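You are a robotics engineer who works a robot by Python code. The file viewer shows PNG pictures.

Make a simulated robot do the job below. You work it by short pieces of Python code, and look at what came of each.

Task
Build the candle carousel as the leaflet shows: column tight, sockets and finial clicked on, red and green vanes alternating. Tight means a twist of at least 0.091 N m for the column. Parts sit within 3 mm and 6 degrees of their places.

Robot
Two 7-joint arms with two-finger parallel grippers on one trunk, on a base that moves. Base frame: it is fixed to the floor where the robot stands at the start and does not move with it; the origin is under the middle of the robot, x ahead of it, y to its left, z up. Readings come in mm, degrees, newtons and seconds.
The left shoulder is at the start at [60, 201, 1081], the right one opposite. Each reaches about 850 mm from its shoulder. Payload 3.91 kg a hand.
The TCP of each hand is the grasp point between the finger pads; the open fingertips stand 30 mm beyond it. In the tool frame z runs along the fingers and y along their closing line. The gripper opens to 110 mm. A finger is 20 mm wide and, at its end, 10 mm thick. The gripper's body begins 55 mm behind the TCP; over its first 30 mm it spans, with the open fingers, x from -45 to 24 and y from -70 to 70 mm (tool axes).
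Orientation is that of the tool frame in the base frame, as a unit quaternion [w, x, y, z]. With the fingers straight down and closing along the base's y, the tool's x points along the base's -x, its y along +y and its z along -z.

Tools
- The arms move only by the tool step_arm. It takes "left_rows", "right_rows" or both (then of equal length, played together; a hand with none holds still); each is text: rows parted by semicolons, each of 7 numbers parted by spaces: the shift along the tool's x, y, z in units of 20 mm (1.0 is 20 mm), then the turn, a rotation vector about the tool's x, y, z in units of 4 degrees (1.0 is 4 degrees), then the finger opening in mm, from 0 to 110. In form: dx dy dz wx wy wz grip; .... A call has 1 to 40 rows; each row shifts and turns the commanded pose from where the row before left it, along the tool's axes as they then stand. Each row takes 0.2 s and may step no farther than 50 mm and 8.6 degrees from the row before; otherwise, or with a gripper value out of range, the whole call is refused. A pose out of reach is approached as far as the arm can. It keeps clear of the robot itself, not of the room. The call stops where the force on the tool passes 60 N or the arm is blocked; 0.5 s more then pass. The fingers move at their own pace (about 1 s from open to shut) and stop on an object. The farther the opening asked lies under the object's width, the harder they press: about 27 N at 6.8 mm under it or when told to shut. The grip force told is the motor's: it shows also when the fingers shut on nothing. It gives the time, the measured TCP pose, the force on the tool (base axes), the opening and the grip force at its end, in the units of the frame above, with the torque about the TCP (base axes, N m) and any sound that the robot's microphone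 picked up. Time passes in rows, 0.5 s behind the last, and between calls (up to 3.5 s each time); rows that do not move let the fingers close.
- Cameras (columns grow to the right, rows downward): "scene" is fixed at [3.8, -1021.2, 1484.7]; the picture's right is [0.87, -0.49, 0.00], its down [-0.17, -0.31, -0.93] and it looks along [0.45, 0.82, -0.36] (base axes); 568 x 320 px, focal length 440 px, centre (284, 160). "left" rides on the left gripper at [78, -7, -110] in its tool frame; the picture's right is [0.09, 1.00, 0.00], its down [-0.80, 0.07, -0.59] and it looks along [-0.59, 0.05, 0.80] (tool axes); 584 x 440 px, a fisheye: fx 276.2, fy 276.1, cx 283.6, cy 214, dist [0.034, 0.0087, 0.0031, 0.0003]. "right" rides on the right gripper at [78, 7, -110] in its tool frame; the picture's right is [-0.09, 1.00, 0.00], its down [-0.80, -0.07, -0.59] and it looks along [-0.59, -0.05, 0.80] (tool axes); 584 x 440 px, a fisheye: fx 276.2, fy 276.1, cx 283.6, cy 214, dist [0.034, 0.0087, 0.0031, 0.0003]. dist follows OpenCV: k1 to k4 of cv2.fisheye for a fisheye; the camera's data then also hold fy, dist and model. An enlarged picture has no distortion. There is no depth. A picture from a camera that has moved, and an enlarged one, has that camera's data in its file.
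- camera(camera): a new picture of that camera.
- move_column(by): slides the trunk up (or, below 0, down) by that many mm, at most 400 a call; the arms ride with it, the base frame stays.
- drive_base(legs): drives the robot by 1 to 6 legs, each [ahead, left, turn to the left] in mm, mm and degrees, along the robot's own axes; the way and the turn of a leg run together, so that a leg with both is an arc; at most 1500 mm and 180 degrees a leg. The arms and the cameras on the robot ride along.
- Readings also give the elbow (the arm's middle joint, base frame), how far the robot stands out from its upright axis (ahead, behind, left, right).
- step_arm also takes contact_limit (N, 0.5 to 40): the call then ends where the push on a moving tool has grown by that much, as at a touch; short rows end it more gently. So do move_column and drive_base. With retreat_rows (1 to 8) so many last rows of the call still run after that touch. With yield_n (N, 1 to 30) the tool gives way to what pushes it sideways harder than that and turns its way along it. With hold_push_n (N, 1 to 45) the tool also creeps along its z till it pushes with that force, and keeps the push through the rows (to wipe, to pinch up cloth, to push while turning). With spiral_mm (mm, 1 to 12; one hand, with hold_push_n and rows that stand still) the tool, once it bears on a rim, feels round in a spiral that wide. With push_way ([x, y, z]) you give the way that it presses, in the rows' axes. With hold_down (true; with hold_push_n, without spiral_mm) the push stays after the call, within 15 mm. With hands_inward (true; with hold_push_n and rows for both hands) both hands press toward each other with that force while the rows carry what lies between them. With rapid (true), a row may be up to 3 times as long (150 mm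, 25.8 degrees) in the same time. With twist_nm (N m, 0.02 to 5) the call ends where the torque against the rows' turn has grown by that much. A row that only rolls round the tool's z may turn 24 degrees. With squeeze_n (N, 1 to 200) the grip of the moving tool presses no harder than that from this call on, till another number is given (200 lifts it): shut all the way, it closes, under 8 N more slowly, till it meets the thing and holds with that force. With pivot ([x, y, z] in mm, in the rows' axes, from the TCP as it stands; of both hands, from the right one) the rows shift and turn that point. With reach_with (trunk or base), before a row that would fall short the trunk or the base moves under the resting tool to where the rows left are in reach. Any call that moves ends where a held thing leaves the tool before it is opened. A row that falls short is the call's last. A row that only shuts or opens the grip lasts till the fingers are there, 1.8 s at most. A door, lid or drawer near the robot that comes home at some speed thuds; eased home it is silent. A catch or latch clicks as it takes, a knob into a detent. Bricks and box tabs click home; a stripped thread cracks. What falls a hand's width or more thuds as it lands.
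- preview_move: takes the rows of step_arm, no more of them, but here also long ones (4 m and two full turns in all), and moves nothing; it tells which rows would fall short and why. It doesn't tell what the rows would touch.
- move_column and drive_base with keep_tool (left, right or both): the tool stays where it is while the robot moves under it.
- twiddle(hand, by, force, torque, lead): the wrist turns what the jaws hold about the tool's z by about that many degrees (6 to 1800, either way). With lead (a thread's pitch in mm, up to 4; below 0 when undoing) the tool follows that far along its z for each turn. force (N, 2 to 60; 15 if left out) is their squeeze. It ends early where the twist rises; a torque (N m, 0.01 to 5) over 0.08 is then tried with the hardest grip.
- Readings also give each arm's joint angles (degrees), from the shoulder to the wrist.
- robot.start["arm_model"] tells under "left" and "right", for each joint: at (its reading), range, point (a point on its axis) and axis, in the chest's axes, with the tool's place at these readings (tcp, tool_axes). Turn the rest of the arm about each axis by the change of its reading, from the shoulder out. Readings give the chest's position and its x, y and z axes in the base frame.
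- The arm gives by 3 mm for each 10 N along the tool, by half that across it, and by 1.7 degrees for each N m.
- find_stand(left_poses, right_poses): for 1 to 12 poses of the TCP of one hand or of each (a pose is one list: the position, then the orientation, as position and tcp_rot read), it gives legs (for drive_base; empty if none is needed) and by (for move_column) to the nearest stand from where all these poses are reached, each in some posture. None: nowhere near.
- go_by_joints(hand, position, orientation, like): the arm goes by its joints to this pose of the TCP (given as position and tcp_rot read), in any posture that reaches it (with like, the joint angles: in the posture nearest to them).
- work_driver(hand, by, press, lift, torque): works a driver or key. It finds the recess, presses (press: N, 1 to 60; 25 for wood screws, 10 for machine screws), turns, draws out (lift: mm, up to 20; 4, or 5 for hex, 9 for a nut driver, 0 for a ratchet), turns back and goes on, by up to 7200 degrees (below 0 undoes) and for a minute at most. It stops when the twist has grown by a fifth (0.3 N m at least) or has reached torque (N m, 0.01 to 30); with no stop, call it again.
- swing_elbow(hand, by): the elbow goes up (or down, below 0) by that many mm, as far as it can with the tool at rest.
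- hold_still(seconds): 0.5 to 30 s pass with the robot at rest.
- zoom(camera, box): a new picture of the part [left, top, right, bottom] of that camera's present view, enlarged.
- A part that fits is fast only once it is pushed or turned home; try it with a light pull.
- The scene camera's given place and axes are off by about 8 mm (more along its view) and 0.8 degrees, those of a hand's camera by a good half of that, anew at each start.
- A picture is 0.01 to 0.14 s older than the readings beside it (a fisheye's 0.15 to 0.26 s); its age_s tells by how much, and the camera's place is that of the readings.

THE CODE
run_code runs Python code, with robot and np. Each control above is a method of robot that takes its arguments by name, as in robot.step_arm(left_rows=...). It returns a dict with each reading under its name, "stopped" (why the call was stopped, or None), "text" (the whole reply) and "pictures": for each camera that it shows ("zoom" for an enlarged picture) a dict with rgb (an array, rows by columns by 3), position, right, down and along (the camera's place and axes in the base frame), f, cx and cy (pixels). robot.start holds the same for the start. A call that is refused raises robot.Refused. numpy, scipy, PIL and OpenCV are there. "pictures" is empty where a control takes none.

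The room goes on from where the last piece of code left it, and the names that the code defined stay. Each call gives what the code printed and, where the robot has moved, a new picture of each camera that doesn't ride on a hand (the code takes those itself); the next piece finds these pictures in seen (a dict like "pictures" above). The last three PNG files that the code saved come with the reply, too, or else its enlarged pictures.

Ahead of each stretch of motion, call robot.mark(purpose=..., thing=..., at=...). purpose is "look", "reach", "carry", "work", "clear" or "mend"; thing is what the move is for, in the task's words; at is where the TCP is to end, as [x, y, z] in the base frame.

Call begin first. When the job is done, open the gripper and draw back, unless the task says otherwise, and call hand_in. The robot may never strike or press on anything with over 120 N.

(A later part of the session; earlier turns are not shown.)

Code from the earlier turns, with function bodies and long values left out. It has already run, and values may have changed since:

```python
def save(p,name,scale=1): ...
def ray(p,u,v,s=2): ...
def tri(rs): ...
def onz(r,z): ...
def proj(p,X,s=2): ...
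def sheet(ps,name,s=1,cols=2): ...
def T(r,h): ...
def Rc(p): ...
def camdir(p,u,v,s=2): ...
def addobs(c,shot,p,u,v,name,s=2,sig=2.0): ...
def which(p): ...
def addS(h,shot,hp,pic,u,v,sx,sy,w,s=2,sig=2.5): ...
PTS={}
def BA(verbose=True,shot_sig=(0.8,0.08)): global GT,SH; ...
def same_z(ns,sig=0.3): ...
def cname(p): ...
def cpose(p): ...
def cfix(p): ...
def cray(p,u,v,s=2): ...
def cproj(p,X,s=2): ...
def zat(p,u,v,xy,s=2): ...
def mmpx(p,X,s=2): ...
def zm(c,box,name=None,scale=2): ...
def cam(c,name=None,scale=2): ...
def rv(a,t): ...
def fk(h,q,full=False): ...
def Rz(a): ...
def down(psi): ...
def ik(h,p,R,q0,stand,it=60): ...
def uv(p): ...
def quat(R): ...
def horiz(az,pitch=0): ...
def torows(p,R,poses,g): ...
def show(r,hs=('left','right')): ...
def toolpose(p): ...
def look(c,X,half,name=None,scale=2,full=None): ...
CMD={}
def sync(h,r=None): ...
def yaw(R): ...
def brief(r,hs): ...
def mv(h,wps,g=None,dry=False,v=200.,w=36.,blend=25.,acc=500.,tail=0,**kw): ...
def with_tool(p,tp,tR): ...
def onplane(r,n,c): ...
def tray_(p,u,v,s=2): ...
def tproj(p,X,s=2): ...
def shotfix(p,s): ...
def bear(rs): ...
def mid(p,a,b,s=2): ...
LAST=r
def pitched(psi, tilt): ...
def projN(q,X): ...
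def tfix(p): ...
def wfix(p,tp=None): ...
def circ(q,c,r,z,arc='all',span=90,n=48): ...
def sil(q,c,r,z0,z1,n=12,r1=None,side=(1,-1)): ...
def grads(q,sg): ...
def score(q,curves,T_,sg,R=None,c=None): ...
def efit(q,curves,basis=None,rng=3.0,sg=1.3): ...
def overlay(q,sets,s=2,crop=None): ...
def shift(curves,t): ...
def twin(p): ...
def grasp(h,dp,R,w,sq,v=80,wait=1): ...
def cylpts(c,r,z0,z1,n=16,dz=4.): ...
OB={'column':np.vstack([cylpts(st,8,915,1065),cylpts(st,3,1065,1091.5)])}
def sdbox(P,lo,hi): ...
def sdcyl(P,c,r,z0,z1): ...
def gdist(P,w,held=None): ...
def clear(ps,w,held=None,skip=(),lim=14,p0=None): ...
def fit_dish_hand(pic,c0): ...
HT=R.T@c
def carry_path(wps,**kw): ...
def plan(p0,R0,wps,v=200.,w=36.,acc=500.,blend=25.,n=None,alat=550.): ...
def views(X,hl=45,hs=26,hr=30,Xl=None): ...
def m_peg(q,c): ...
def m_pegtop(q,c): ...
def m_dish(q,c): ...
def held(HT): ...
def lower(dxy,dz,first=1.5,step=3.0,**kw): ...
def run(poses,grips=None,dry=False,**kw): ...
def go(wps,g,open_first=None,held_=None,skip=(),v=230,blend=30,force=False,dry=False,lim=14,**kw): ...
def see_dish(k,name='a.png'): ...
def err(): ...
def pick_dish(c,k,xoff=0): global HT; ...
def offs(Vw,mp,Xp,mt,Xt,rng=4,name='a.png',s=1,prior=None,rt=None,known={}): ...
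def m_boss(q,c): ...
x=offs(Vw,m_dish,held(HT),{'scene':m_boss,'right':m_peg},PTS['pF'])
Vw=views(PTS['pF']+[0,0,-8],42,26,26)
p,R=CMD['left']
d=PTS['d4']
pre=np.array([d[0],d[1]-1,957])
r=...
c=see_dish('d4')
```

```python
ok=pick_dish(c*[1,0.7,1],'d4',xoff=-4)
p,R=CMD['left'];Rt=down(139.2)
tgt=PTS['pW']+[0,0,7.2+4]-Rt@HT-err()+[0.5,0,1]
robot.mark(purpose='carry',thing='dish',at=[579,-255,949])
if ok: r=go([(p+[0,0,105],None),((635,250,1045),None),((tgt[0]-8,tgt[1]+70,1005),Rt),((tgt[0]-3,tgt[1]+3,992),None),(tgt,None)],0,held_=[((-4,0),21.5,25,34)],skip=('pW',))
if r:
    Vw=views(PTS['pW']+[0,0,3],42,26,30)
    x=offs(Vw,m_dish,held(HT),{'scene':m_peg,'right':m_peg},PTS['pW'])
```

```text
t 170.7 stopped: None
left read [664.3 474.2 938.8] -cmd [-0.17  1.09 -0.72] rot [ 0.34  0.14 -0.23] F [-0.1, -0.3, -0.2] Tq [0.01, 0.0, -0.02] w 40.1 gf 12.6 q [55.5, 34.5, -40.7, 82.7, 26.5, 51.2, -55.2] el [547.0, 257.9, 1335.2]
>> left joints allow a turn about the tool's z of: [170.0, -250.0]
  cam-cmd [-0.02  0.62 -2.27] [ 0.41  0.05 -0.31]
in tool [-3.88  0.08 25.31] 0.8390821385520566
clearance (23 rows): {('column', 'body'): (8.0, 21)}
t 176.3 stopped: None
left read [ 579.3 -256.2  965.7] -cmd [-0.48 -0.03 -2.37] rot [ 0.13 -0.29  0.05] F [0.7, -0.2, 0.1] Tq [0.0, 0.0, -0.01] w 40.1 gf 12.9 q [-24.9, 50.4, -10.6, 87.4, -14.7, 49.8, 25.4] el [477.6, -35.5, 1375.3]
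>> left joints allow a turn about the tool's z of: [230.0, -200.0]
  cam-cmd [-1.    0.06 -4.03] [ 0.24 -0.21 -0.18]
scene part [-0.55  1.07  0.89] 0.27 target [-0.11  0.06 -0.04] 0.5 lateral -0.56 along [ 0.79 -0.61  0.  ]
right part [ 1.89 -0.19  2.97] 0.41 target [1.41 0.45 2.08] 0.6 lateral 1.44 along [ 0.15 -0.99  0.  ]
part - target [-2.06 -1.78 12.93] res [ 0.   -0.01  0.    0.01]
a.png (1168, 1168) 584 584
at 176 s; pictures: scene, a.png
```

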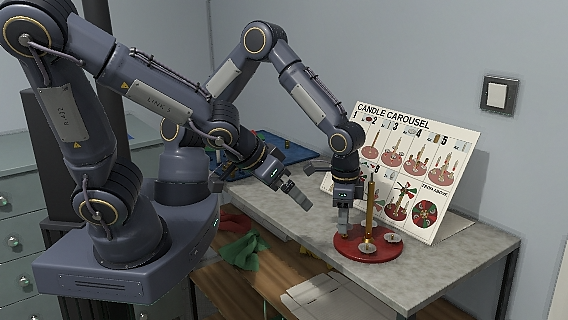

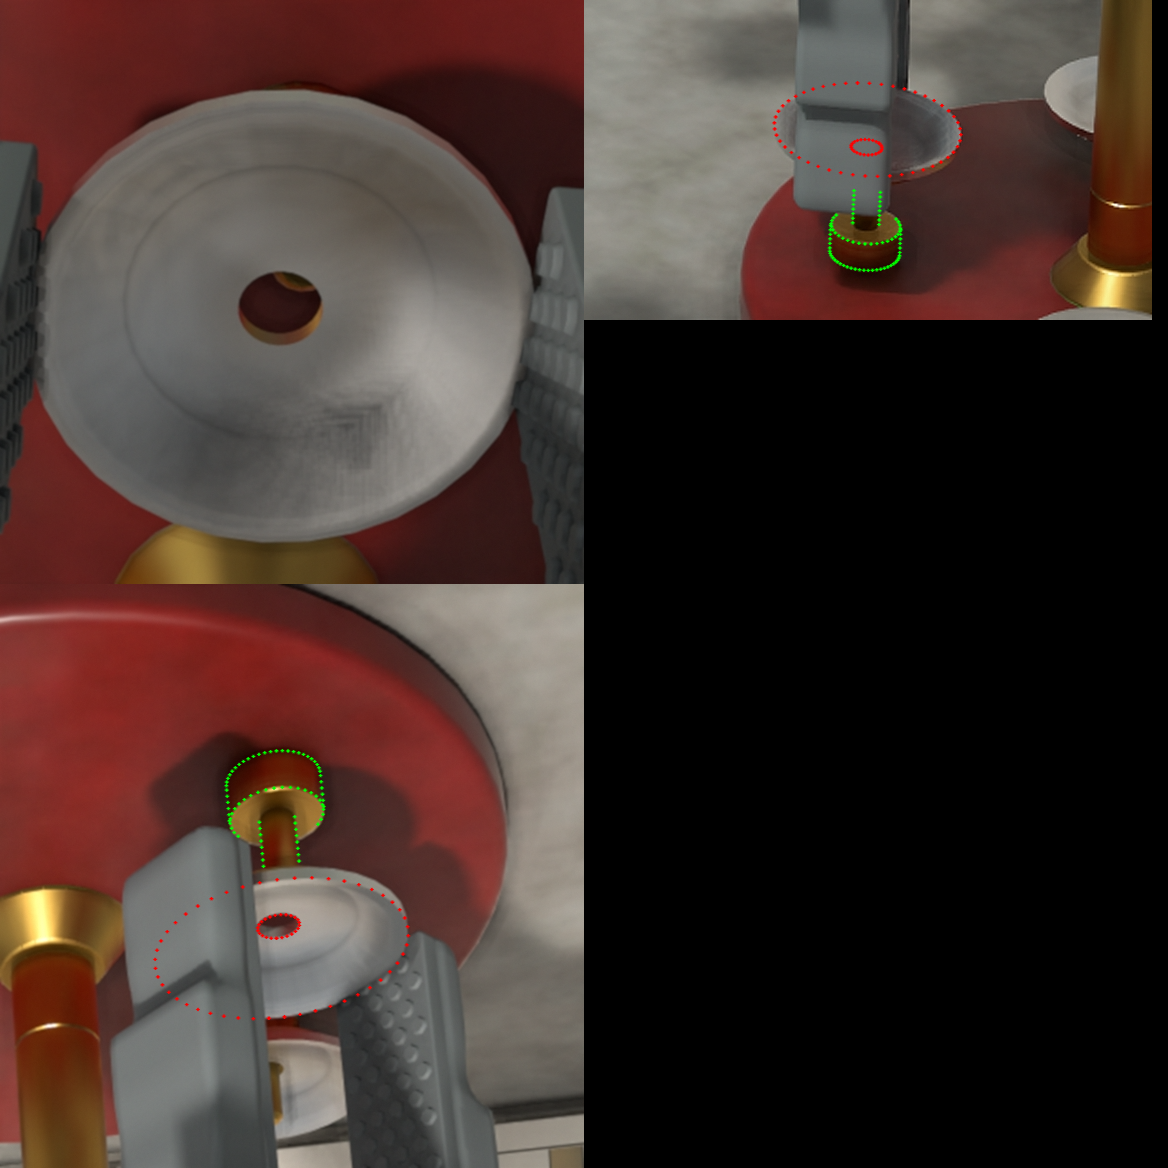

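```python
r=lower((1.7,1.4),x[2]+6.2,first=1.5,contact_limit=4)
Vw=views(PTS['pW']+[0,0,-8],42,26,30);sheet([Vw['left'],Vw['right']],'a.png')
```

```text
t 177.6 stopped: stopped in row 4 (left hand): the force on the tool changed by as much as was asked; the commanded pose now lies on the row's line, as far along as the tool got
left read [ 581.  -253.7  959.7] -cmd [-0.48  1.07 10.75] rot [ 0.13 -0.29  0.05] F [0.0, -0.3, 0.1] Tq [0.01, -0.01, -0.02] w 40.1 gf 13.1 q [-24.5, 50.7, -10.7, 87.7, -14.8, 49.2, 25.1] el [484.7, -37.0, 1369.8]
>> left joints allow a turn about the tool's z of: [230.0, -200.0] | stopped in row 4 (left hand): the force on the tool changed by as much as was asked; the commanded pose now lies on the row's line, as far along as the tool got
  cam-cmd [-1.13  0.37 10.96] [ 0.19 -0.14 -0.18]
  resync [ 580.67 -254.05  959.8 ]
  cmd kept [ 581.48 -254.77  963.  ]
a.png (1168, 584) 584 584
at 178 s; pictures: scene, a.png
```

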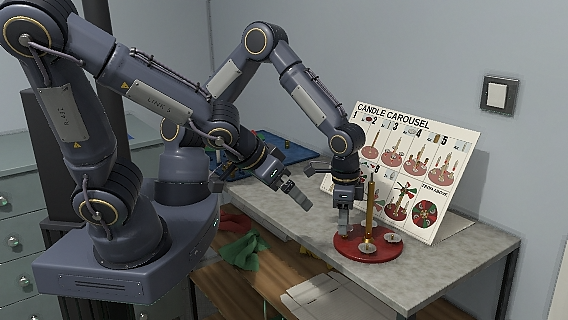

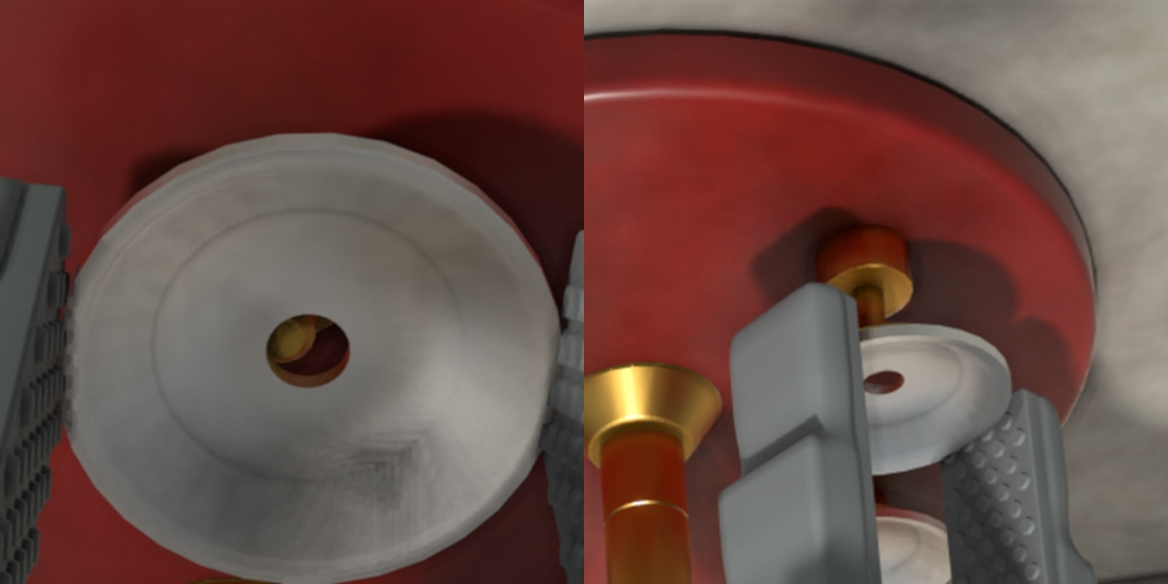

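```python
R=CMD['left'][1];d=-1.5*R[:,1]
r=lower(d[:2],13.4,first=0.0,step=2.5,contact_limit=4)
Vw=views(PTS['pW']+[0,0,-8],42,26,30);sheet([Vw['left'],Vw['right']],'a.png')
```

```text
t 179.3 stopped: None
left read [ 580.4 -256.9  947.6] -cmd [-0.1  -0.99 -2.  ] rot [ 0.13 -0.29  0.05] F [-0.5, -0.7, -0.2] Tq [0.03, 0.02, 0.02] w 40.1 gf 13.1 q [-24.2, 52.4, -10.7, 87.5, -14.8, 47.6, 25.4] el [482.8, -44.7, 1363.3]
>> left joints allow a turn about the tool's z of: [230.0, -200.0]
  cam-cmd [ 0.63  0.58 -3.44] [ 0.33 -0.2  -0.08]
a.png (1168, 584) 584 584
at 179 s; pictures: scene, a.png
```

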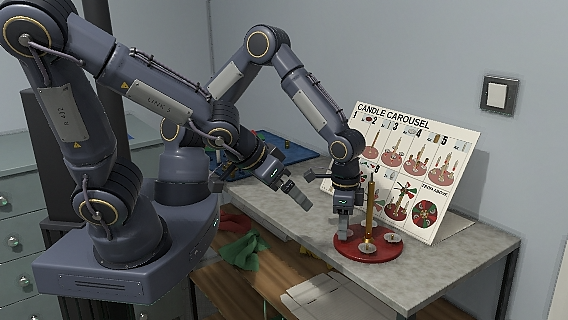

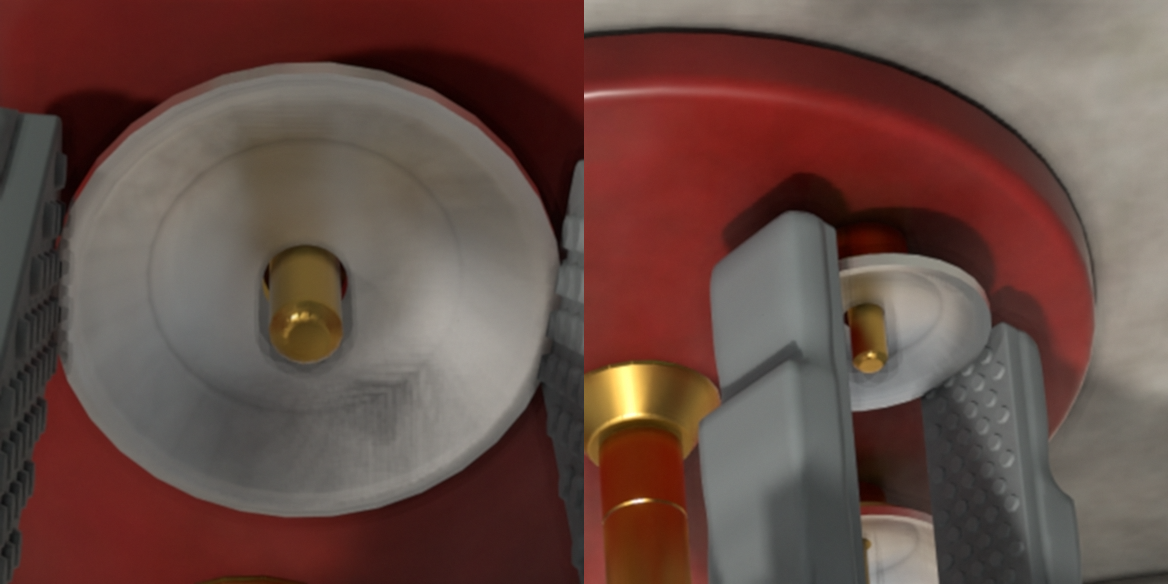

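```python
OB['dishW']=cylpts(PTS['pW'],21,920,922,32)
p,R=CMD['left'];d=PTS['sB'];pre=np.array([d[0],d[1],970])
robot.mark(purpose='reach',thing='socket',at=[float(d[0]),float(d[1]),946])
r=go([((p[0]-3,p[1]+3,990),None),((p[0],p[1]+70,1010),None),((720,250,1025),down(187)),((pre[0]-3,pre[1]-6,1010),None),(pre,None)],lambda a:50 if a[0][1]<-200 else 32,open_first=50,skip=('sB','dishW'))
def m_sock(q,c): return [circ(q,c,9.75,-0.3),circ(q,c,6.9,-0.2)]+sil(q,c,9.75,-29,-1,16)+[circ(q,c,9.75,-30,'near',80)]
def see(k,model,half=45,name='a.png',dz=0,rng=5,s=1,fixz=None):
    pic=look('left',PTS[k]+[0,0,dz],half);q=twin(pic);tp=(toolpose(pic)[0]+T(LAST,'left')[0])/2
    c=PTS[k]-tp;cv=model(q,c);t,sc_,v=efit(q,cv,basis=np.eye(3),rng=rng)
    t2=t+v*(0-t[2])/v[2]
    print(k,'rel',c+t,'world',c+t+tp,round(sc_,2),'| at known height',c+t2)
    save(overlay(q,[(shift(cv,t),(255,0,0))],s),name);return c+t,c+t2
if r:
    c,c2=see('sB',m_sock,dz=-8)
    LAST=robot.hold_still(seconds=1.0)
    c,c2=see('sB',m_sock,dz=-8,s=2)
```

```text
clearance (22 rows): {('column', 'body'): (7.9, 0), ('column', 'wrist'): (11.9, 0)}
t 185.1 stopped: None
left read [795.1 421.5 969. ] -cmd [-0.58 -0.23 -1.  ] rot [ 0.46  0.03 -0.  ] F [0.1, -0.1, 0.0] Tq [0.03, 0.0, 0.01] w 32.0 gf 0.1 q [53.0, 40.2, -28.2, 60.6, 12.9, 63.3, -30.8] el [570.8, 250.2, 1314.4]
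>> left joints allow a turn about the tool's z of: [160.0, -220.0]
  cam-cmd [-0.02  0.63 -1.27] [ 0.45  0.   -0.34]
sB rel [  0.73   0.07 -40.54] world [796.11 422.   928.32] 0.62 | at known height [  0.22  -0.05 -39.45]
a.png (584, 584)
sB rel [  1.97   0.61 -41.25] world [797.5  422.53 927.82] 0.61 | at known height [  1.22   0.43 -39.66]
a.png (1168, 1168)
at 186 s; pictures: scene, a.png
```

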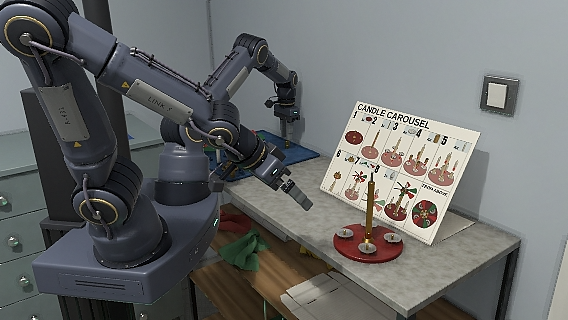

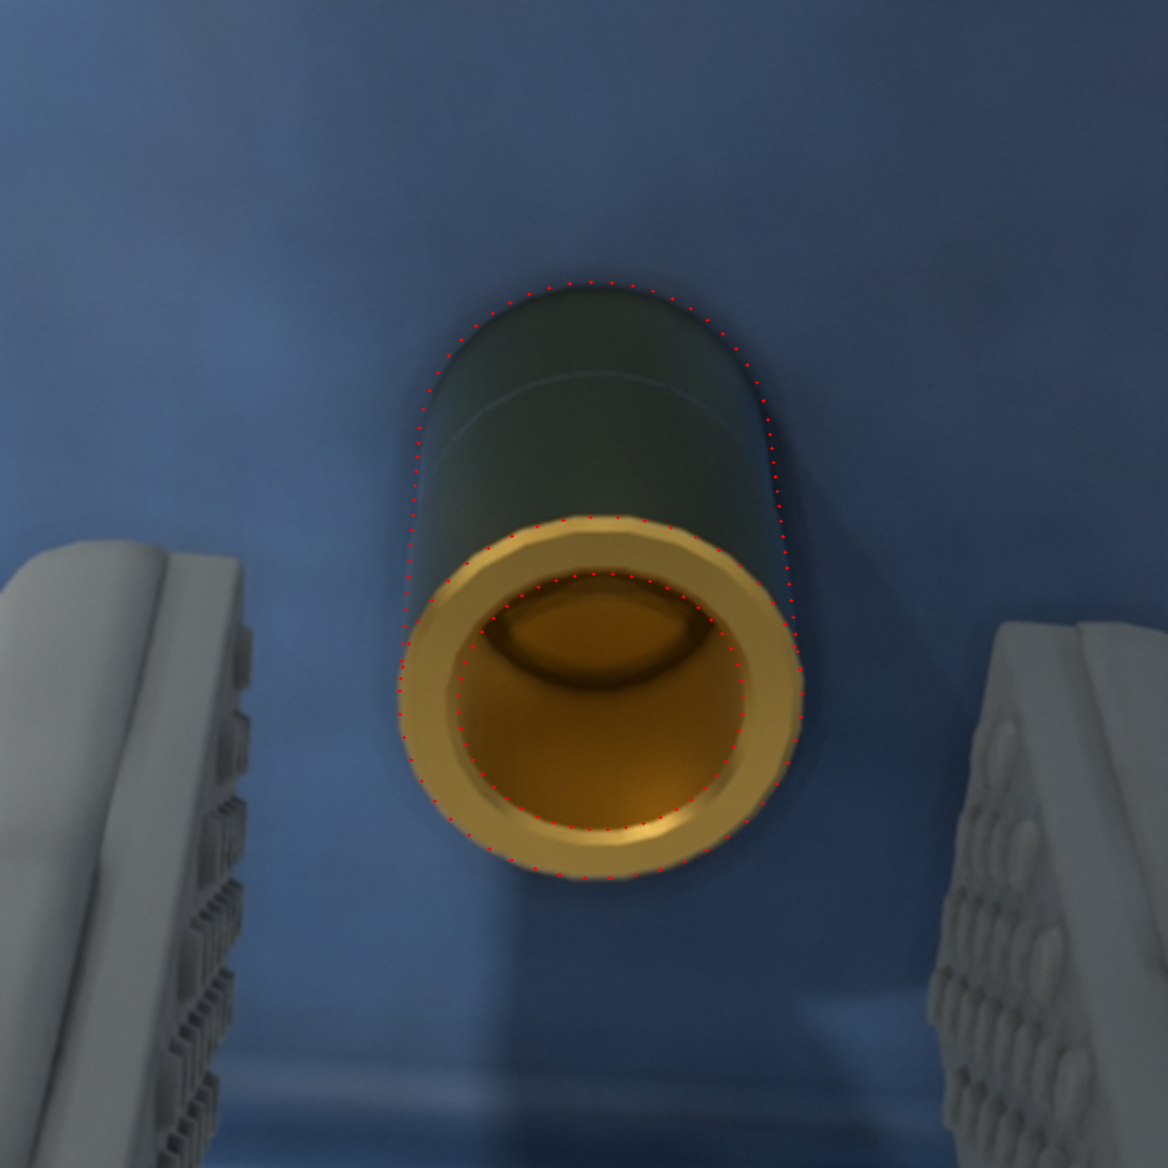

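```python
def go(wps,g,open_first=None,held_=None,skip=(),v=230,blend=30,force=False,dry=False,lim=12,tail=5,**kw):
    p,R=CMD['left'];ps=plan(p,R,wps,v=v,blend=blend)
    gs=[g]*len(ps) if not callable(g) else [g(a) for a in ps]
    if open_first is not None: ps=[(p,R)]+ps;gs=[open_first]+gs
    w=[LAST['left_grip_width'] if a==0 else a for a in gs]
    res=clear(ps,w,held=held_,skip=skip,lim=lim)
    bad={k:v for k,v in res.items() if v[0]<3}
    if dry or (bad and not force): print('NOT MOVED',bad);run({'left':ps},{'left':gs},dry=True);return None
    tail=min(tail,40-len(ps))
    return run({'left':ps+[ps[-1]]*tail},{'left':gs},**kw)
def m_sockH(q,c): return [circ(q,c,9.75,-0.3,(-60,60)),circ(q,c,9.75,-0.3,(120,240)),circ(q,c,6.9,-0.2),circ(q,c,9.75,-30,'near',70)]+sil(q,c,9.75,-29,-20,6)
def pick_sock(c,k,xoff=0):
    global HT
    R=CMD['left'][1]
    r=grasp('left',c+[0,0,16]-R[:,0]*xoff,R,27,200);OB.pop(k,None)
    pic=zm('left',[240,135,330,225]);q=twin(pic);c0=R@np.array([xoff,0,16.]);cv=m_sockH(q,c0);t,s,v=efit(q,cv,basis=np.eye(3),rng=3);HT=R.T@(c0+t);print('in tool',HT,s)
    save(overlay(q,[(shift(cv,t),(255,0,0))],1),'b.png')
    return s>0.4 and 17.5<r['left_grip_width']<20.5
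ok=pick_sock((c+c2)/2,'sB')
p,R=CMD['left'];Rt=down(178.9)
tgt=PTS['pE']+[0,0,30+4]-Rt@HT-err()+[1.5,-0.5,1]
robot.mark(purpose='carry',thing='socket',at=[669.4,-334.2,963])
if ok: r=go([(p+[-3,0,70],None),((740,250,1040),None),((676,-180,1045),Rt),((tgt[0]+3,tgt[1]+3,1042),None),(tgt,None)],0,held_=[((0,0),10,16,46)],skip=('pE',))
def m_sockP(q,c): return [circ(q,c,9.75,-30,'near',88)]+sil(q,c,9.75,-29.5,-17,8)+[circ(q,c,9.75,-0.3),circ(q,c,6.9,-0.2)]
def m_pegD(q,c): return sil(q,c,3,-10.5,-1.2,10)+[circ(q,c,3,-1.0,'far',90,n=16),circ(q,c,3,-11.5,'near',80,n=16)]
if r:
    Vw=views(PTS['pE']+[0,0,8],42,26,26)
    x=offs(Vw,m_sockP,held(HT),m_pegD,PTS['pE'])
```

```text
t 187.9 stopped: None
left read [797.5 423.1 945.4] -cmd [ 0.23  0.85 -0.15] rot [ 0.11  0.12 -0.  ] F [0.2, -0.5, 0.0] Tq [-0.03, 0.0, -0.03] w 18.2 gf 26.9 q [54.2, 43.0, -27.4, 59.8, 13.8, 61.5, -31.2] el [580.1, 252.0, 1301.1]
>> left joints allow a turn about the tool's z of: [160.0, -220.0]
  cam-cmd [ 0.89  1.21 -0.46] [ 0.21  0.13 -0.16]
in tool [ 0.9  -0.06 16.37] 0.5909007762003361
b.png (584, 584)
clearance (24 rows): {}
t 194.6 stopped: None
left read [ 668.6 -335.4  979.6] -cmd [-2.66  0.32 -1.27] rot [ 0.34 -0.   -0.16] F [-0.6, 0.9, -0.6] Tq [-0.05, 0.0, 0.0] w 18.1 gf 26.7 q [-22.3, 66.9, -17.3, 50.3, -3.9, 69.1, 53.1] el [496.6, -99.0, 1296.6]
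>> left joints allow a turn about the tool's z of: [240.0, -130.0]
  cam-cmd [-0.93  1.3  -2.78] [ 0.39 -0.04 -0.34]
left part [0.31 0.37 0.19] 0.49 target [ 4.14 -0.9   1.86] 0.17 lateral -1.08 along [ 0.09 -1.    0.  ]
scene part [0.4  0.04 0.54] 0.45 target [-0.8  -1.21 -2.41] 0.46 lateral -0.20 along [ 0.72 -0.7   0.  ]
right part [ 1.25 -0.76  2.83] 0.64 target [0.51 0.65 0.88] 0.45 lateral 2.02 along [-0.06 -1.    0.  ]
part - target [-4.72 -0.62 36.49] res [ 1.93 -2.34 -2.75  1.36 -1.1   0.57]
a.png (1168, 1168) 584 584
at 195 s; pictures: scene, b.png, a.png
```

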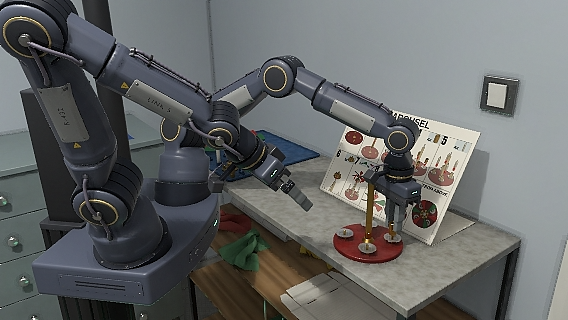

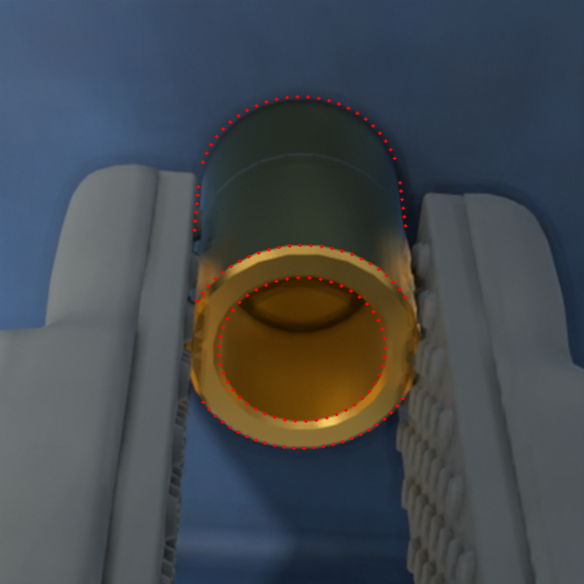

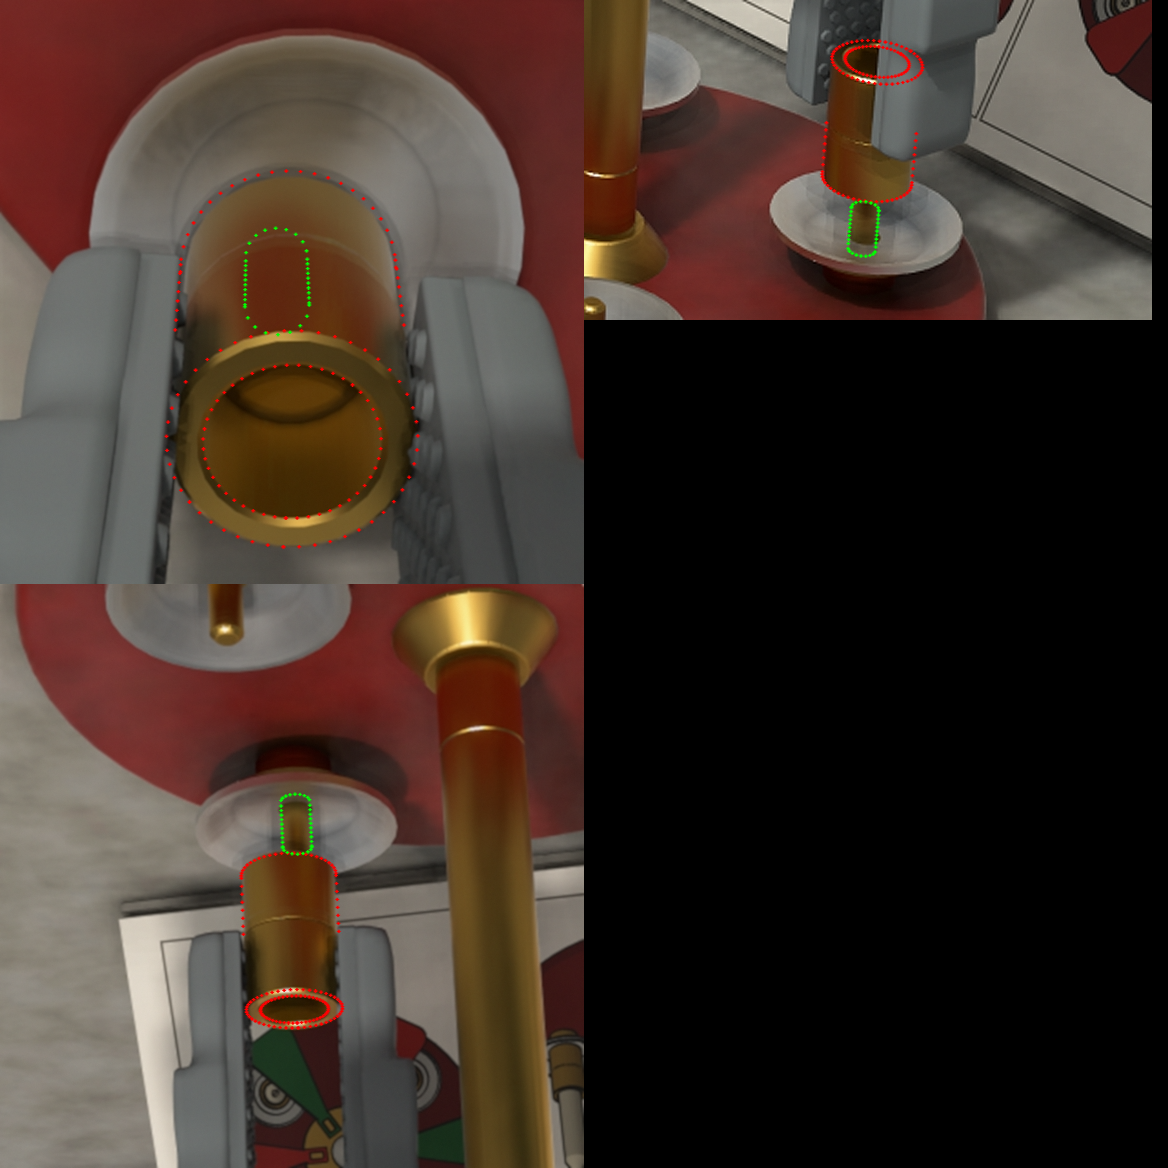

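```python
def m_pegS(q,c): return sil(q,c,3,-11,-5,10)+[circ(q,c,3,-11.6,'near',80,n=16)]
def m_rim(q,c): return [circ(q,c,21.1,-6.8)]
DO={}
for k in ('pE','pN','pW'):
    Vk={'scene':look('scene',PTS[k]+[0,0,-5],22),'right':look('right',PTS[k]+[0,0,-5],26)}
    A=[];b=[]
    for cn,pic in Vk.items():
        q=wfix(pic);t1,s1_,v=efit(q,m_rim(q,PTS[k]),rng=3.5);a=np.cross(v,[0,0,1.]);a/=np.linalg.norm(a)
        t2,s2_,_=efit(q,shift(m_pegS(q,PTS[k]),t1),basis=[a],rng=1.2);A.append(a[:2]);b.append(-t2@a);print(k,cn,t1,round(s1_,2),t2,round(s2_,2))
    DO[k]=np.r_[np.linalg.solve(A,b),0];print(k,'dish - peg',DO[k])
DO['pF']=np.array([0.15,0.45,0])
def m_T(k): return lambda q,c: m_rim(q,c+DO[k])+(m_pegS(q,c) if q['cam']!='left' else [])
x=offs(Vw,m_sockP,held(HT),m_T('pE'),PTS['pE'])
```

```text
pE scene [ 0.55 -0.29  0.31] 0.57 [-0.28  0.28  0.  ] 0.47
pE right [1.44 0.63 2.64] 0.51 [-0.01 -0.18  0.  ] 0.5
pE dish - peg [0.68 0.13 0.  ]
pN scene [0.17 0.11 0.32] 0.7 [ 0.21 -0.18  0.  ] 0.36
pN right [1.58 0.83 2.26] 0.63 [-0.06 -0.67  0.  ] 0.47
pN dish - peg [0.2  0.66 0.  ]
pW scene [ 0.28 -0.16  0.07] 0.71 [-0.39  0.3   0.  ] 0.57
pW right [1.58 0.17 2.37] 0.79 [-0.07  0.47  0.  ] 0.52
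pW dish - peg [ 0.29 -0.43  0.  ]
left part [0.31 0.37 0.19] 0.49 target [1.35 1.69 0.7 ] 0.41 lateral 1.75 along [ 0.09 -1.    0.  ]
scene part [0.4  0.04 0.54] 0.45 target [ 0.14 -0.08  0.07] 0.59 lateral -0.08 along [ 0.72 -0.7   0.  ]
right part [ 1.25 -0.76  2.83] 0.64 target [1.29 0.53 2.35] 0.5 lateral 1.94 along [-0.06 -1.    0.  ]
part - target [-2.5  -1.97 34.56] res [-0.   -0.34 -0.33  0.32  0.18 -0.04]
a.png (1168, 1168) 584 584
at 195 s; pictures: a.png
```

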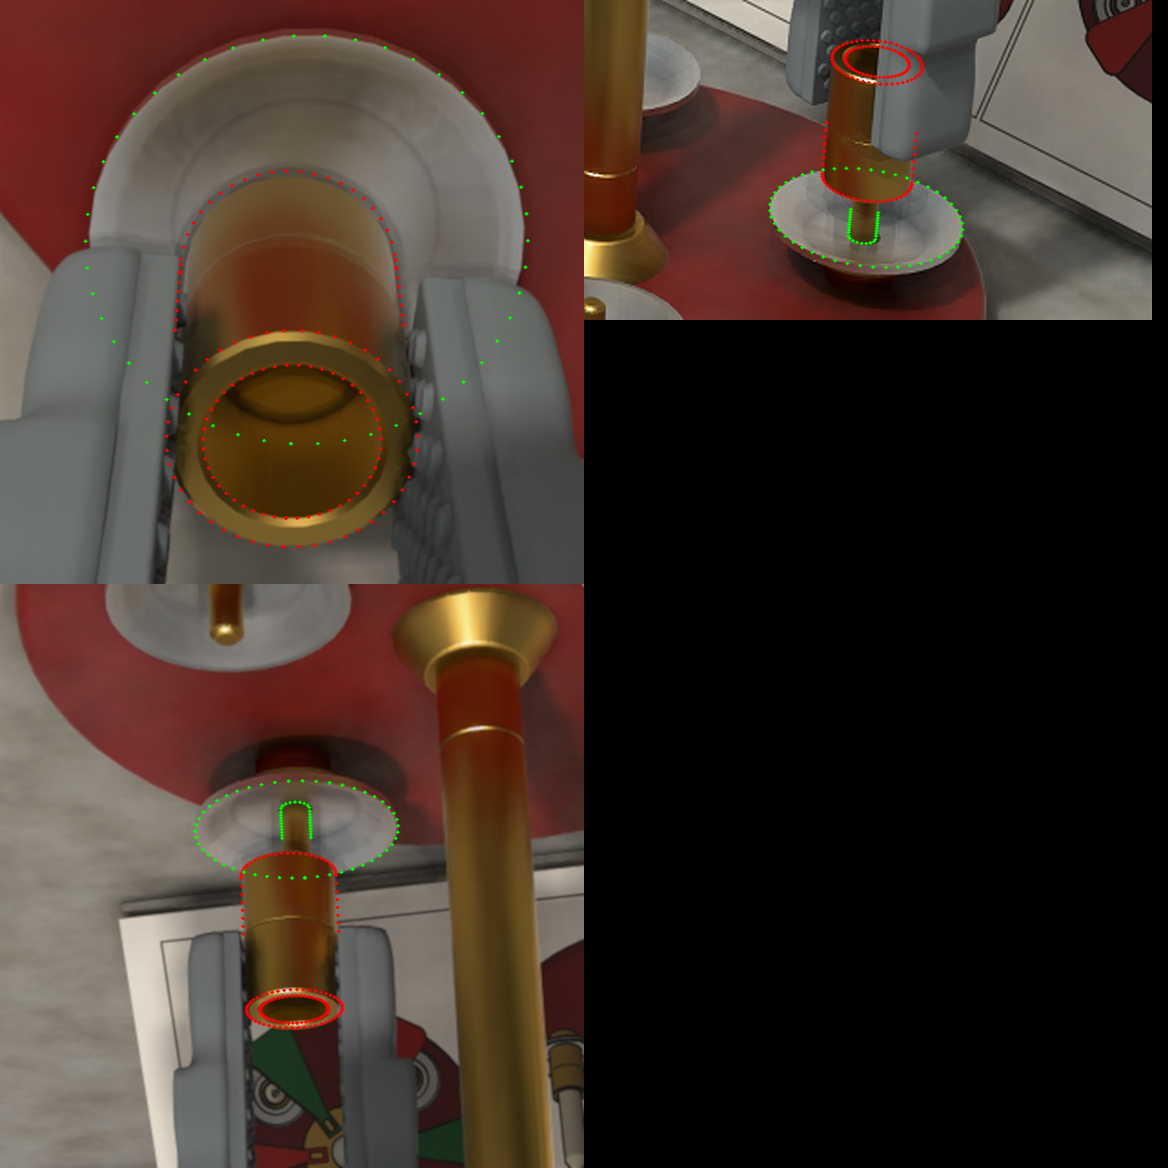

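```python
def nudge(d,tail=3):
    p,R=CMD['left'];d=np.array(d,float)
    return run({'left':[(p+d*[.7,.7,.4],R)]+[(p+d,R)]*(1+tail)})
r=nudge([2.35,1.9,-3.4])
Vw=views(PTS['pE']+[0,0,8],42,26,26)
x=offs(Vw,m_sockP,held(HT),m_T('pE'),PTS['pE'])
```

```text
t 195.6 stopped: None
left read [ 673.1 -333.6  976.8] -cmd [-0.51  0.22 -0.67] rot [ 0.34 -0.   -0.16] F [-0.2, -0.5, -1.0] Tq [0.02, 0.0, -0.01] w 18.1 gf 26.9 q [-21.9, 67.2, -17.3, 50.2, -3.9, 68.8, 52.9] el [500.3, -95.8, 1297.2]
>> left joints allow a turn about the tool's z of: [240.0, -130.0]
  cam-cmd [-0.7   1.08 -3.3 ] [ 0.32 -0.03 -0.41]
left part [-0.63  0.39 -0.34] 0.51 target [0.87 1.24 0.44] 0.38 lateral -0.17 along [ 0.08 -1.    0.  ]
scene part [-0.17  0.23  0.08] 0.44 target [ 0.13 -0.07  0.07] 0.56 lateral 0.72 along [ 0.72 -0.7   0.  ]
right part [ 1.18 -0.42  2.61] 0.64 target [1.24 0.49 2.27] 0.49 lateral -0.35 along [-0.06 -1.    0.  ]
part - target [ 0.64  0.17 30.88] res [ 0.08 -0.39 -0.38  0.14  0.15  0.19]
a.png (1168, 1168) 584 584
at 196 s; pictures: scene, a.png
```

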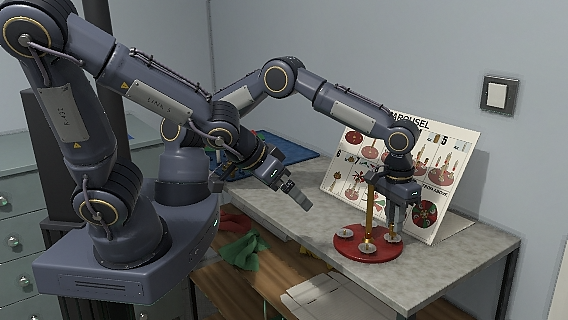

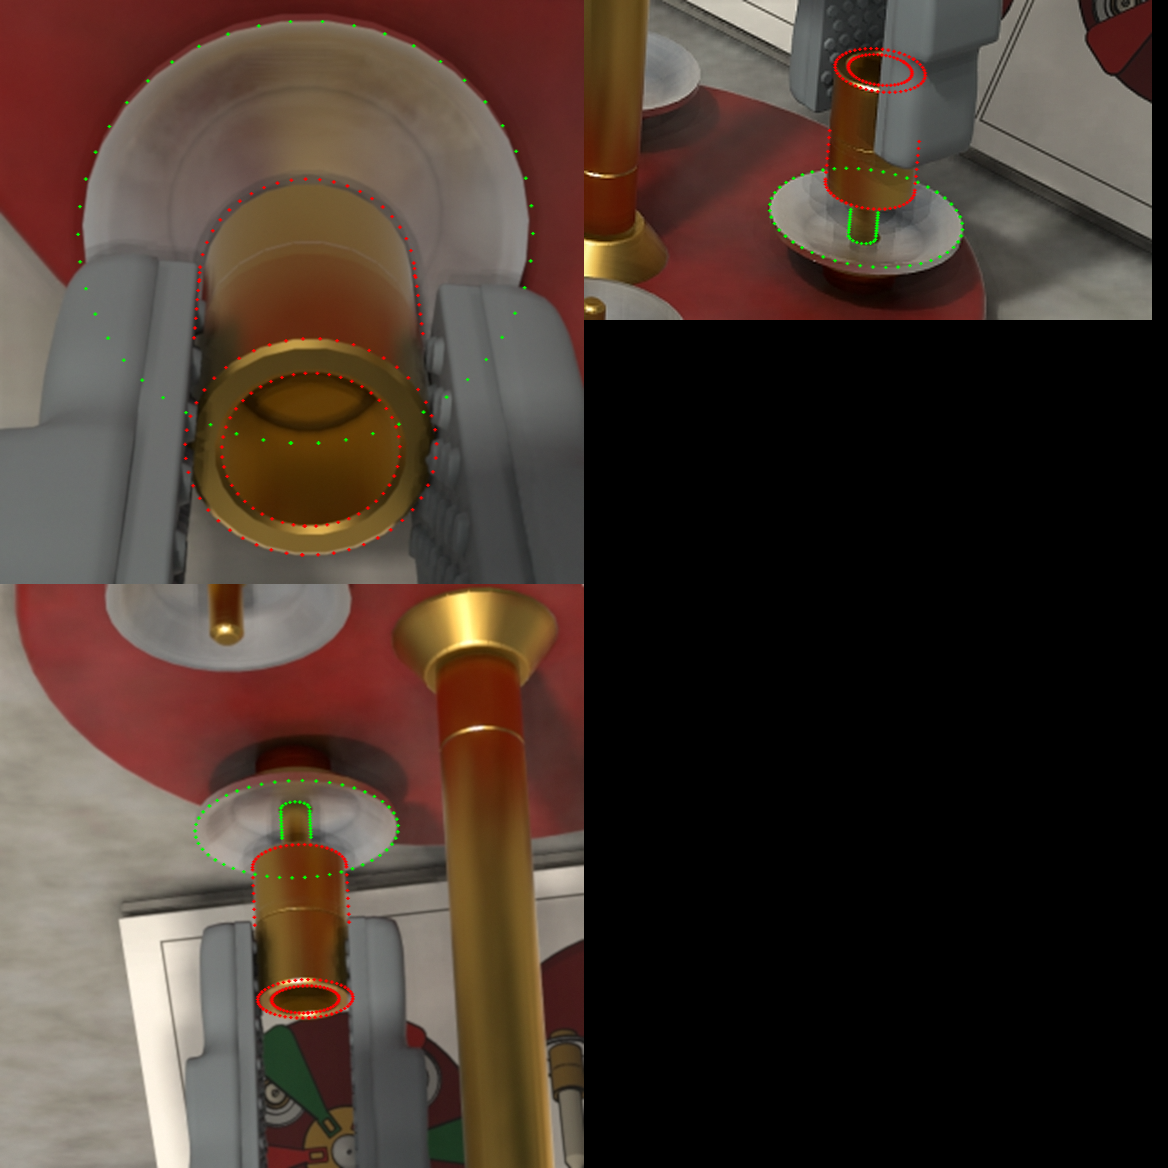

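```python
robot.mark(purpose='work',thing='socket',at=[669.4,-334.2,963])
r=lower((-0.5,-0.15),13.5,first=0.5,step=2.5,contact_limit=6)
Vw=views(PTS['pE']+[0,0,3],42,26,26)
def m_TR(k): return lambda q,c: m_rim(q,c+DO[k])
x=offs(Vw,m_sockP,held(HT),m_TR('pE'),PTS['pE'])
```

```text
t 197.5 stopped: stopped in row 7 (left hand): the force on the tool changed by as much as was asked; the commanded pose now lies on the row's line, as far along as the tool got
left read [ 671.6 -333.9  968.7] -cmd [-1.51  0.07  4.73] rot [ 0.23 -0.   -0.16] F [0.4, -1.5, -1.7] Tq [-0.05, 0.02, 0.0] w 17.8 gf 27.3 q [-21.7, 67.6, -17.3, 50.6, -3.8, 67.9, 52.9] el [502.6, -99.9, 1293.2]
>> left joints allow a turn about the tool's z of: [240.0, -130.0] | stopped in row 7 (left hand): the force on the tool changed by as much as was asked; the commanded pose now lies on the row's line, as far along as the tool got
  cam-cmd [-0.61  0.18  4.82] [ 0.28  0.02 -0.31]
  resync [ 672.05 -333.85  968.75]
  cmd kept [ 673.11 -333.97  970.73]
left part [ 0.43 -0.04  0.23] 0.52 target [1.2  0.39 0.59] 0.41 lateral 0.09 along [ 0.09 -1.    0.  ]
scene part [-0.12  0.26  0.18] 0.42 target [ 0.16 -0.11  0.05] 0.53 lateral 0.49 along [ 0.72 -0.7   0.  ]
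right part [1.35 0.29 2.78] 0.56 target [1.39 0.65 2.54] 0.54 lateral -0.17 along [-0.06 -1.    0.  ]
part - target [ 0.51 -0.01 23.9 ] res [-0.05 -0.14 -0.11  0.07  0.15  0.05]
a.png (1168, 1168) 584 584
at 197 s; pictures: scene, a.png
```

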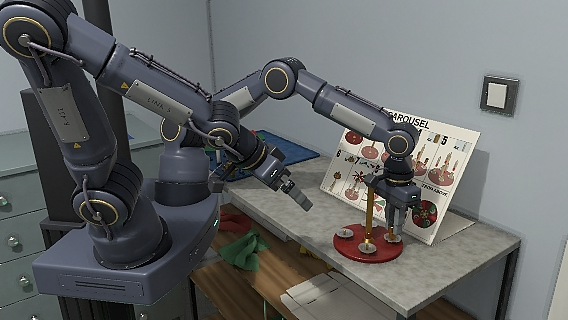

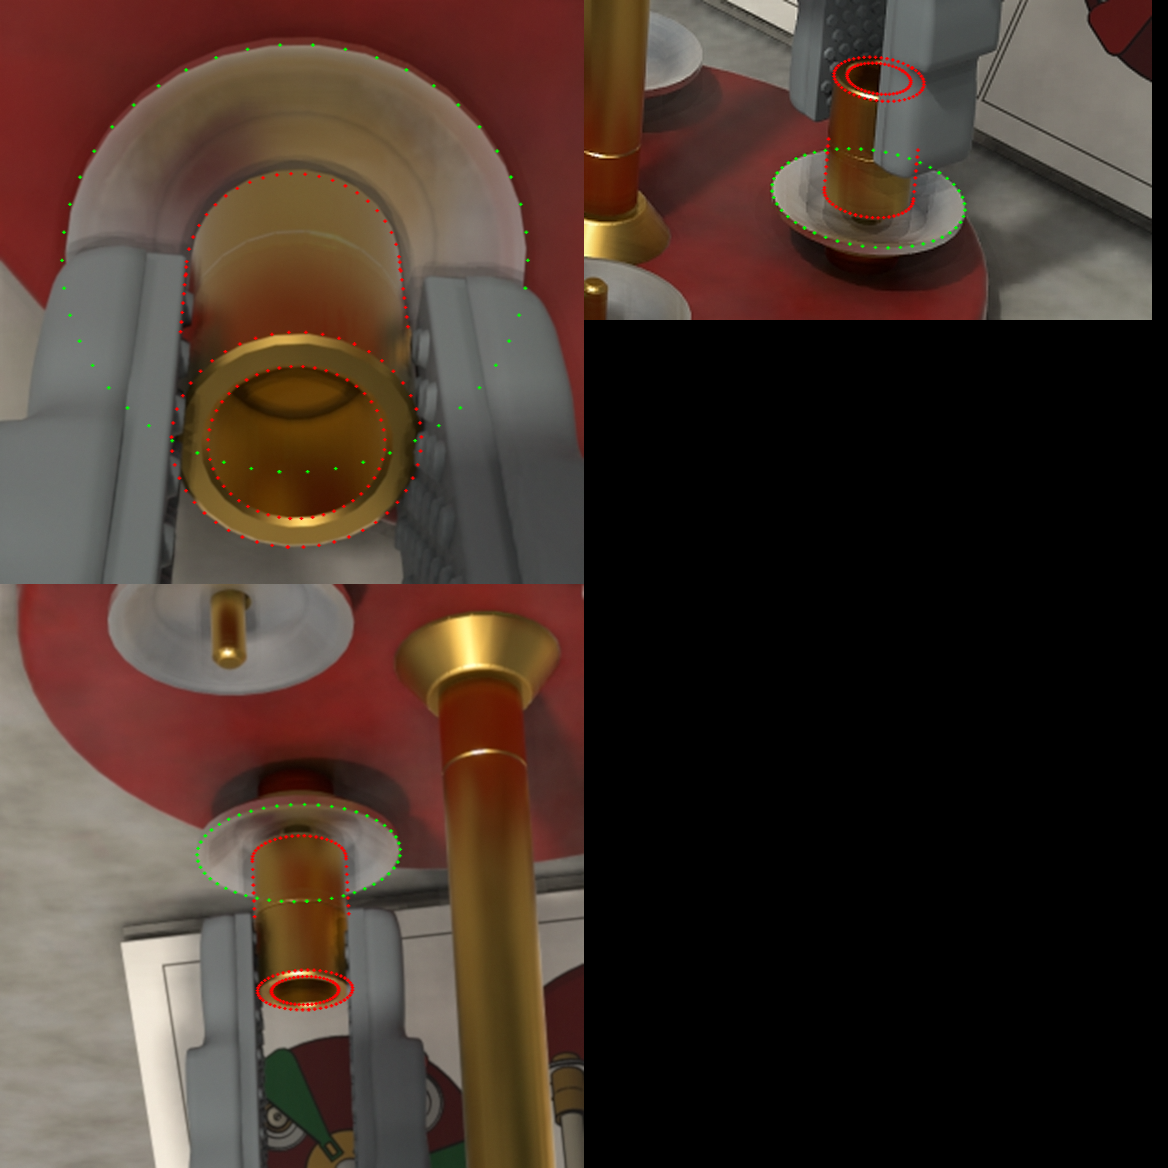

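```python
p,R=CMD['left']
r=run({'left':[(p-[0,0,2],R),(p-[0,0,4],R)]+[(p-[0,0,4],R)]*6},hold_push_n=20)
Vw=views(PTS['pE']+[0,0,3],42,26,26)
x=offs(Vw,m_sockP,held(HT),m_TR('pE'),PTS['pE'])
```

```text
t 199.2 stopped: None
left read [ 672.2 -334.   963.4] -cmd [-0.91 -0.03 -3.33] rot [-0.   -0.23 -0.16] F [-3.0, 2.3, 18.7] Tq [0.1, 0.05, -0.01] w 17.3 gf 27.3 q [-21.4, 68.5, -17.3, 50.1, -3.9, 67.4, 52.9] el [503.4, -101.2, 1289.4]
>> left joints allow a turn about the tool's z of: [240.0, -130.0] | heard: snap
  cam-cmd [-1.33 -0.5  -4.5 ] [ 0.29 -0.22 -0.31]
  resync [ 671.99 -334.23  962.82]
  cmd kept [ 673.11 -333.97  964.8 ]
left part [-0.22 -0.24 -0.14] 0.57 target [ 0.62 -0.19  0.3 ] 0.41 lateral 0.09 along [ 0.09 -1.    0.  ]
scene part [-0.11  0.89  0.98] 0.44 target [ 0.4  -0.17  0.26] 0.46 lateral 0.11 along [ 0.72 -0.7   0.  ]
right part [ 0.87 -0.27  1.82] 0.56 target [-0.11  0.19 -0.24] 0.4 lateral 0.25 along [-0.06 -1.    0.  ]
part - target [-0.5  -0.26 19.87] res [ 0.2  -0.3  -0.28 -0.4   0.04  0.63]
a.png (1168, 1168) 584 584
at 199 s; pictures: scene, a.png
```

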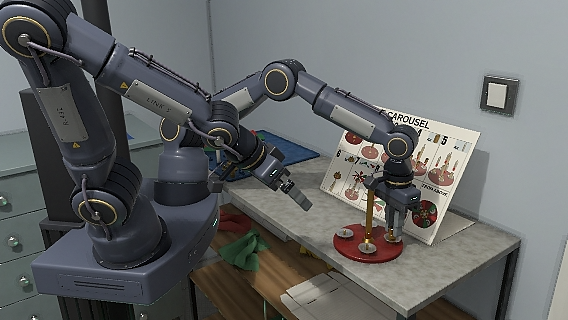

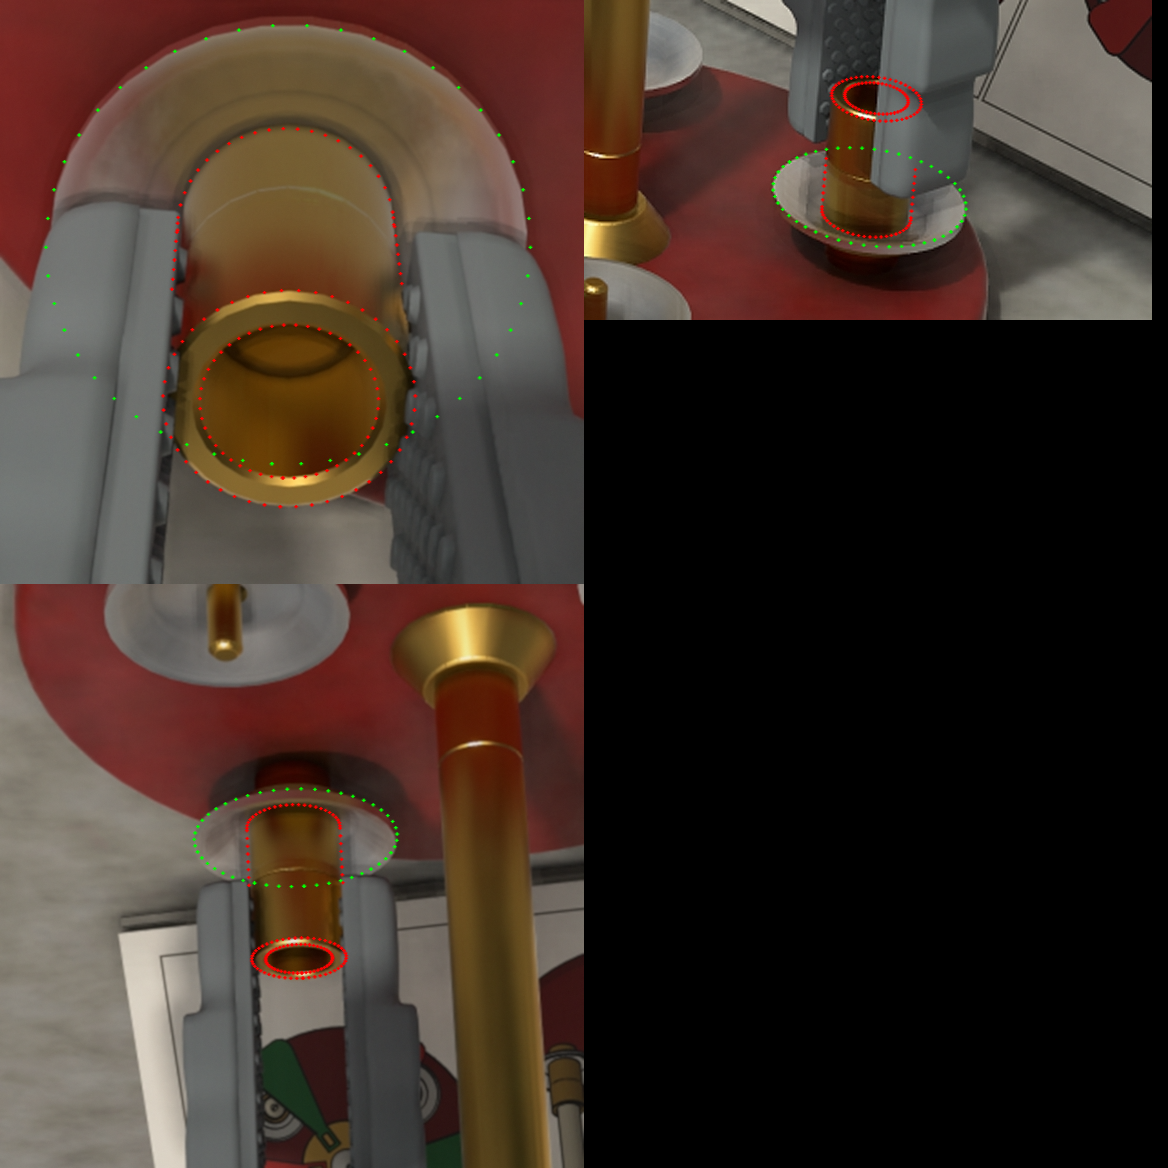

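```python
r0=robot.hold_still(seconds=0.5);LAST=r0;print({k:v for k,v in r0.items() if k.startswith('left') and ('force' in k or 'position' in k)})
```

```text
{'left_position': [672.2, -334.0, 963.4], 'left_contact_force': [-2.7, 3.9, 18.7], 'left_mean force': [-2.46, 2.72, 19.67], 'left_gripper_force': 27.4}
at 200 s; pictures: scene
```

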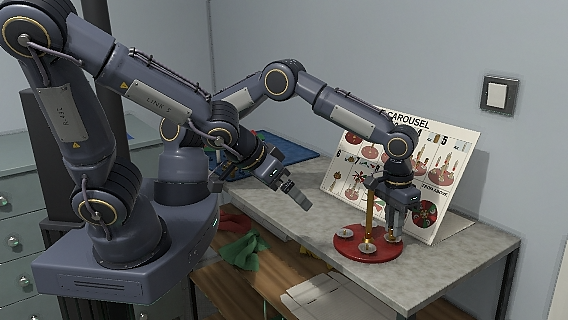

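```python
def rise(dz,tail=3):
    p,R=CMD['left'];n=max(1,int(np.ceil(dz/3.5)))
    r=run({'left':[(p+[0,0,dz*(i+1)/n],R) for i in range(n)]+[(p+[0,0,dz],R)]*tail});print('mean',r.get('left_mean force'));return r
r=rise(5.0)
```

```text
t 200.8 stopped: None
left read [ 672.3 -334.1  963.4] -cmd [-0.81 -0.13 -6.4 ] rot [-0.   -0.11 -0.16] F [-1.3, 1.0, 10.2] Tq [0.08, -0.02, 0.0] w 17.3 gf 27.3 q [-21.5, 68.3, -17.3, 50.4, -3.9, 67.4, 52.9] el [498.8, -102.5, 1287.2]
>> left joints allow a turn about the tool's z of: [240.0, -130.0]
  cam-cmd [-1.24 -0.59 -7.51] [ 0.35 -0.11 -0.32]
mean [-1.9, 0.85, 10.08]
at 201 s; pictures: scene
```

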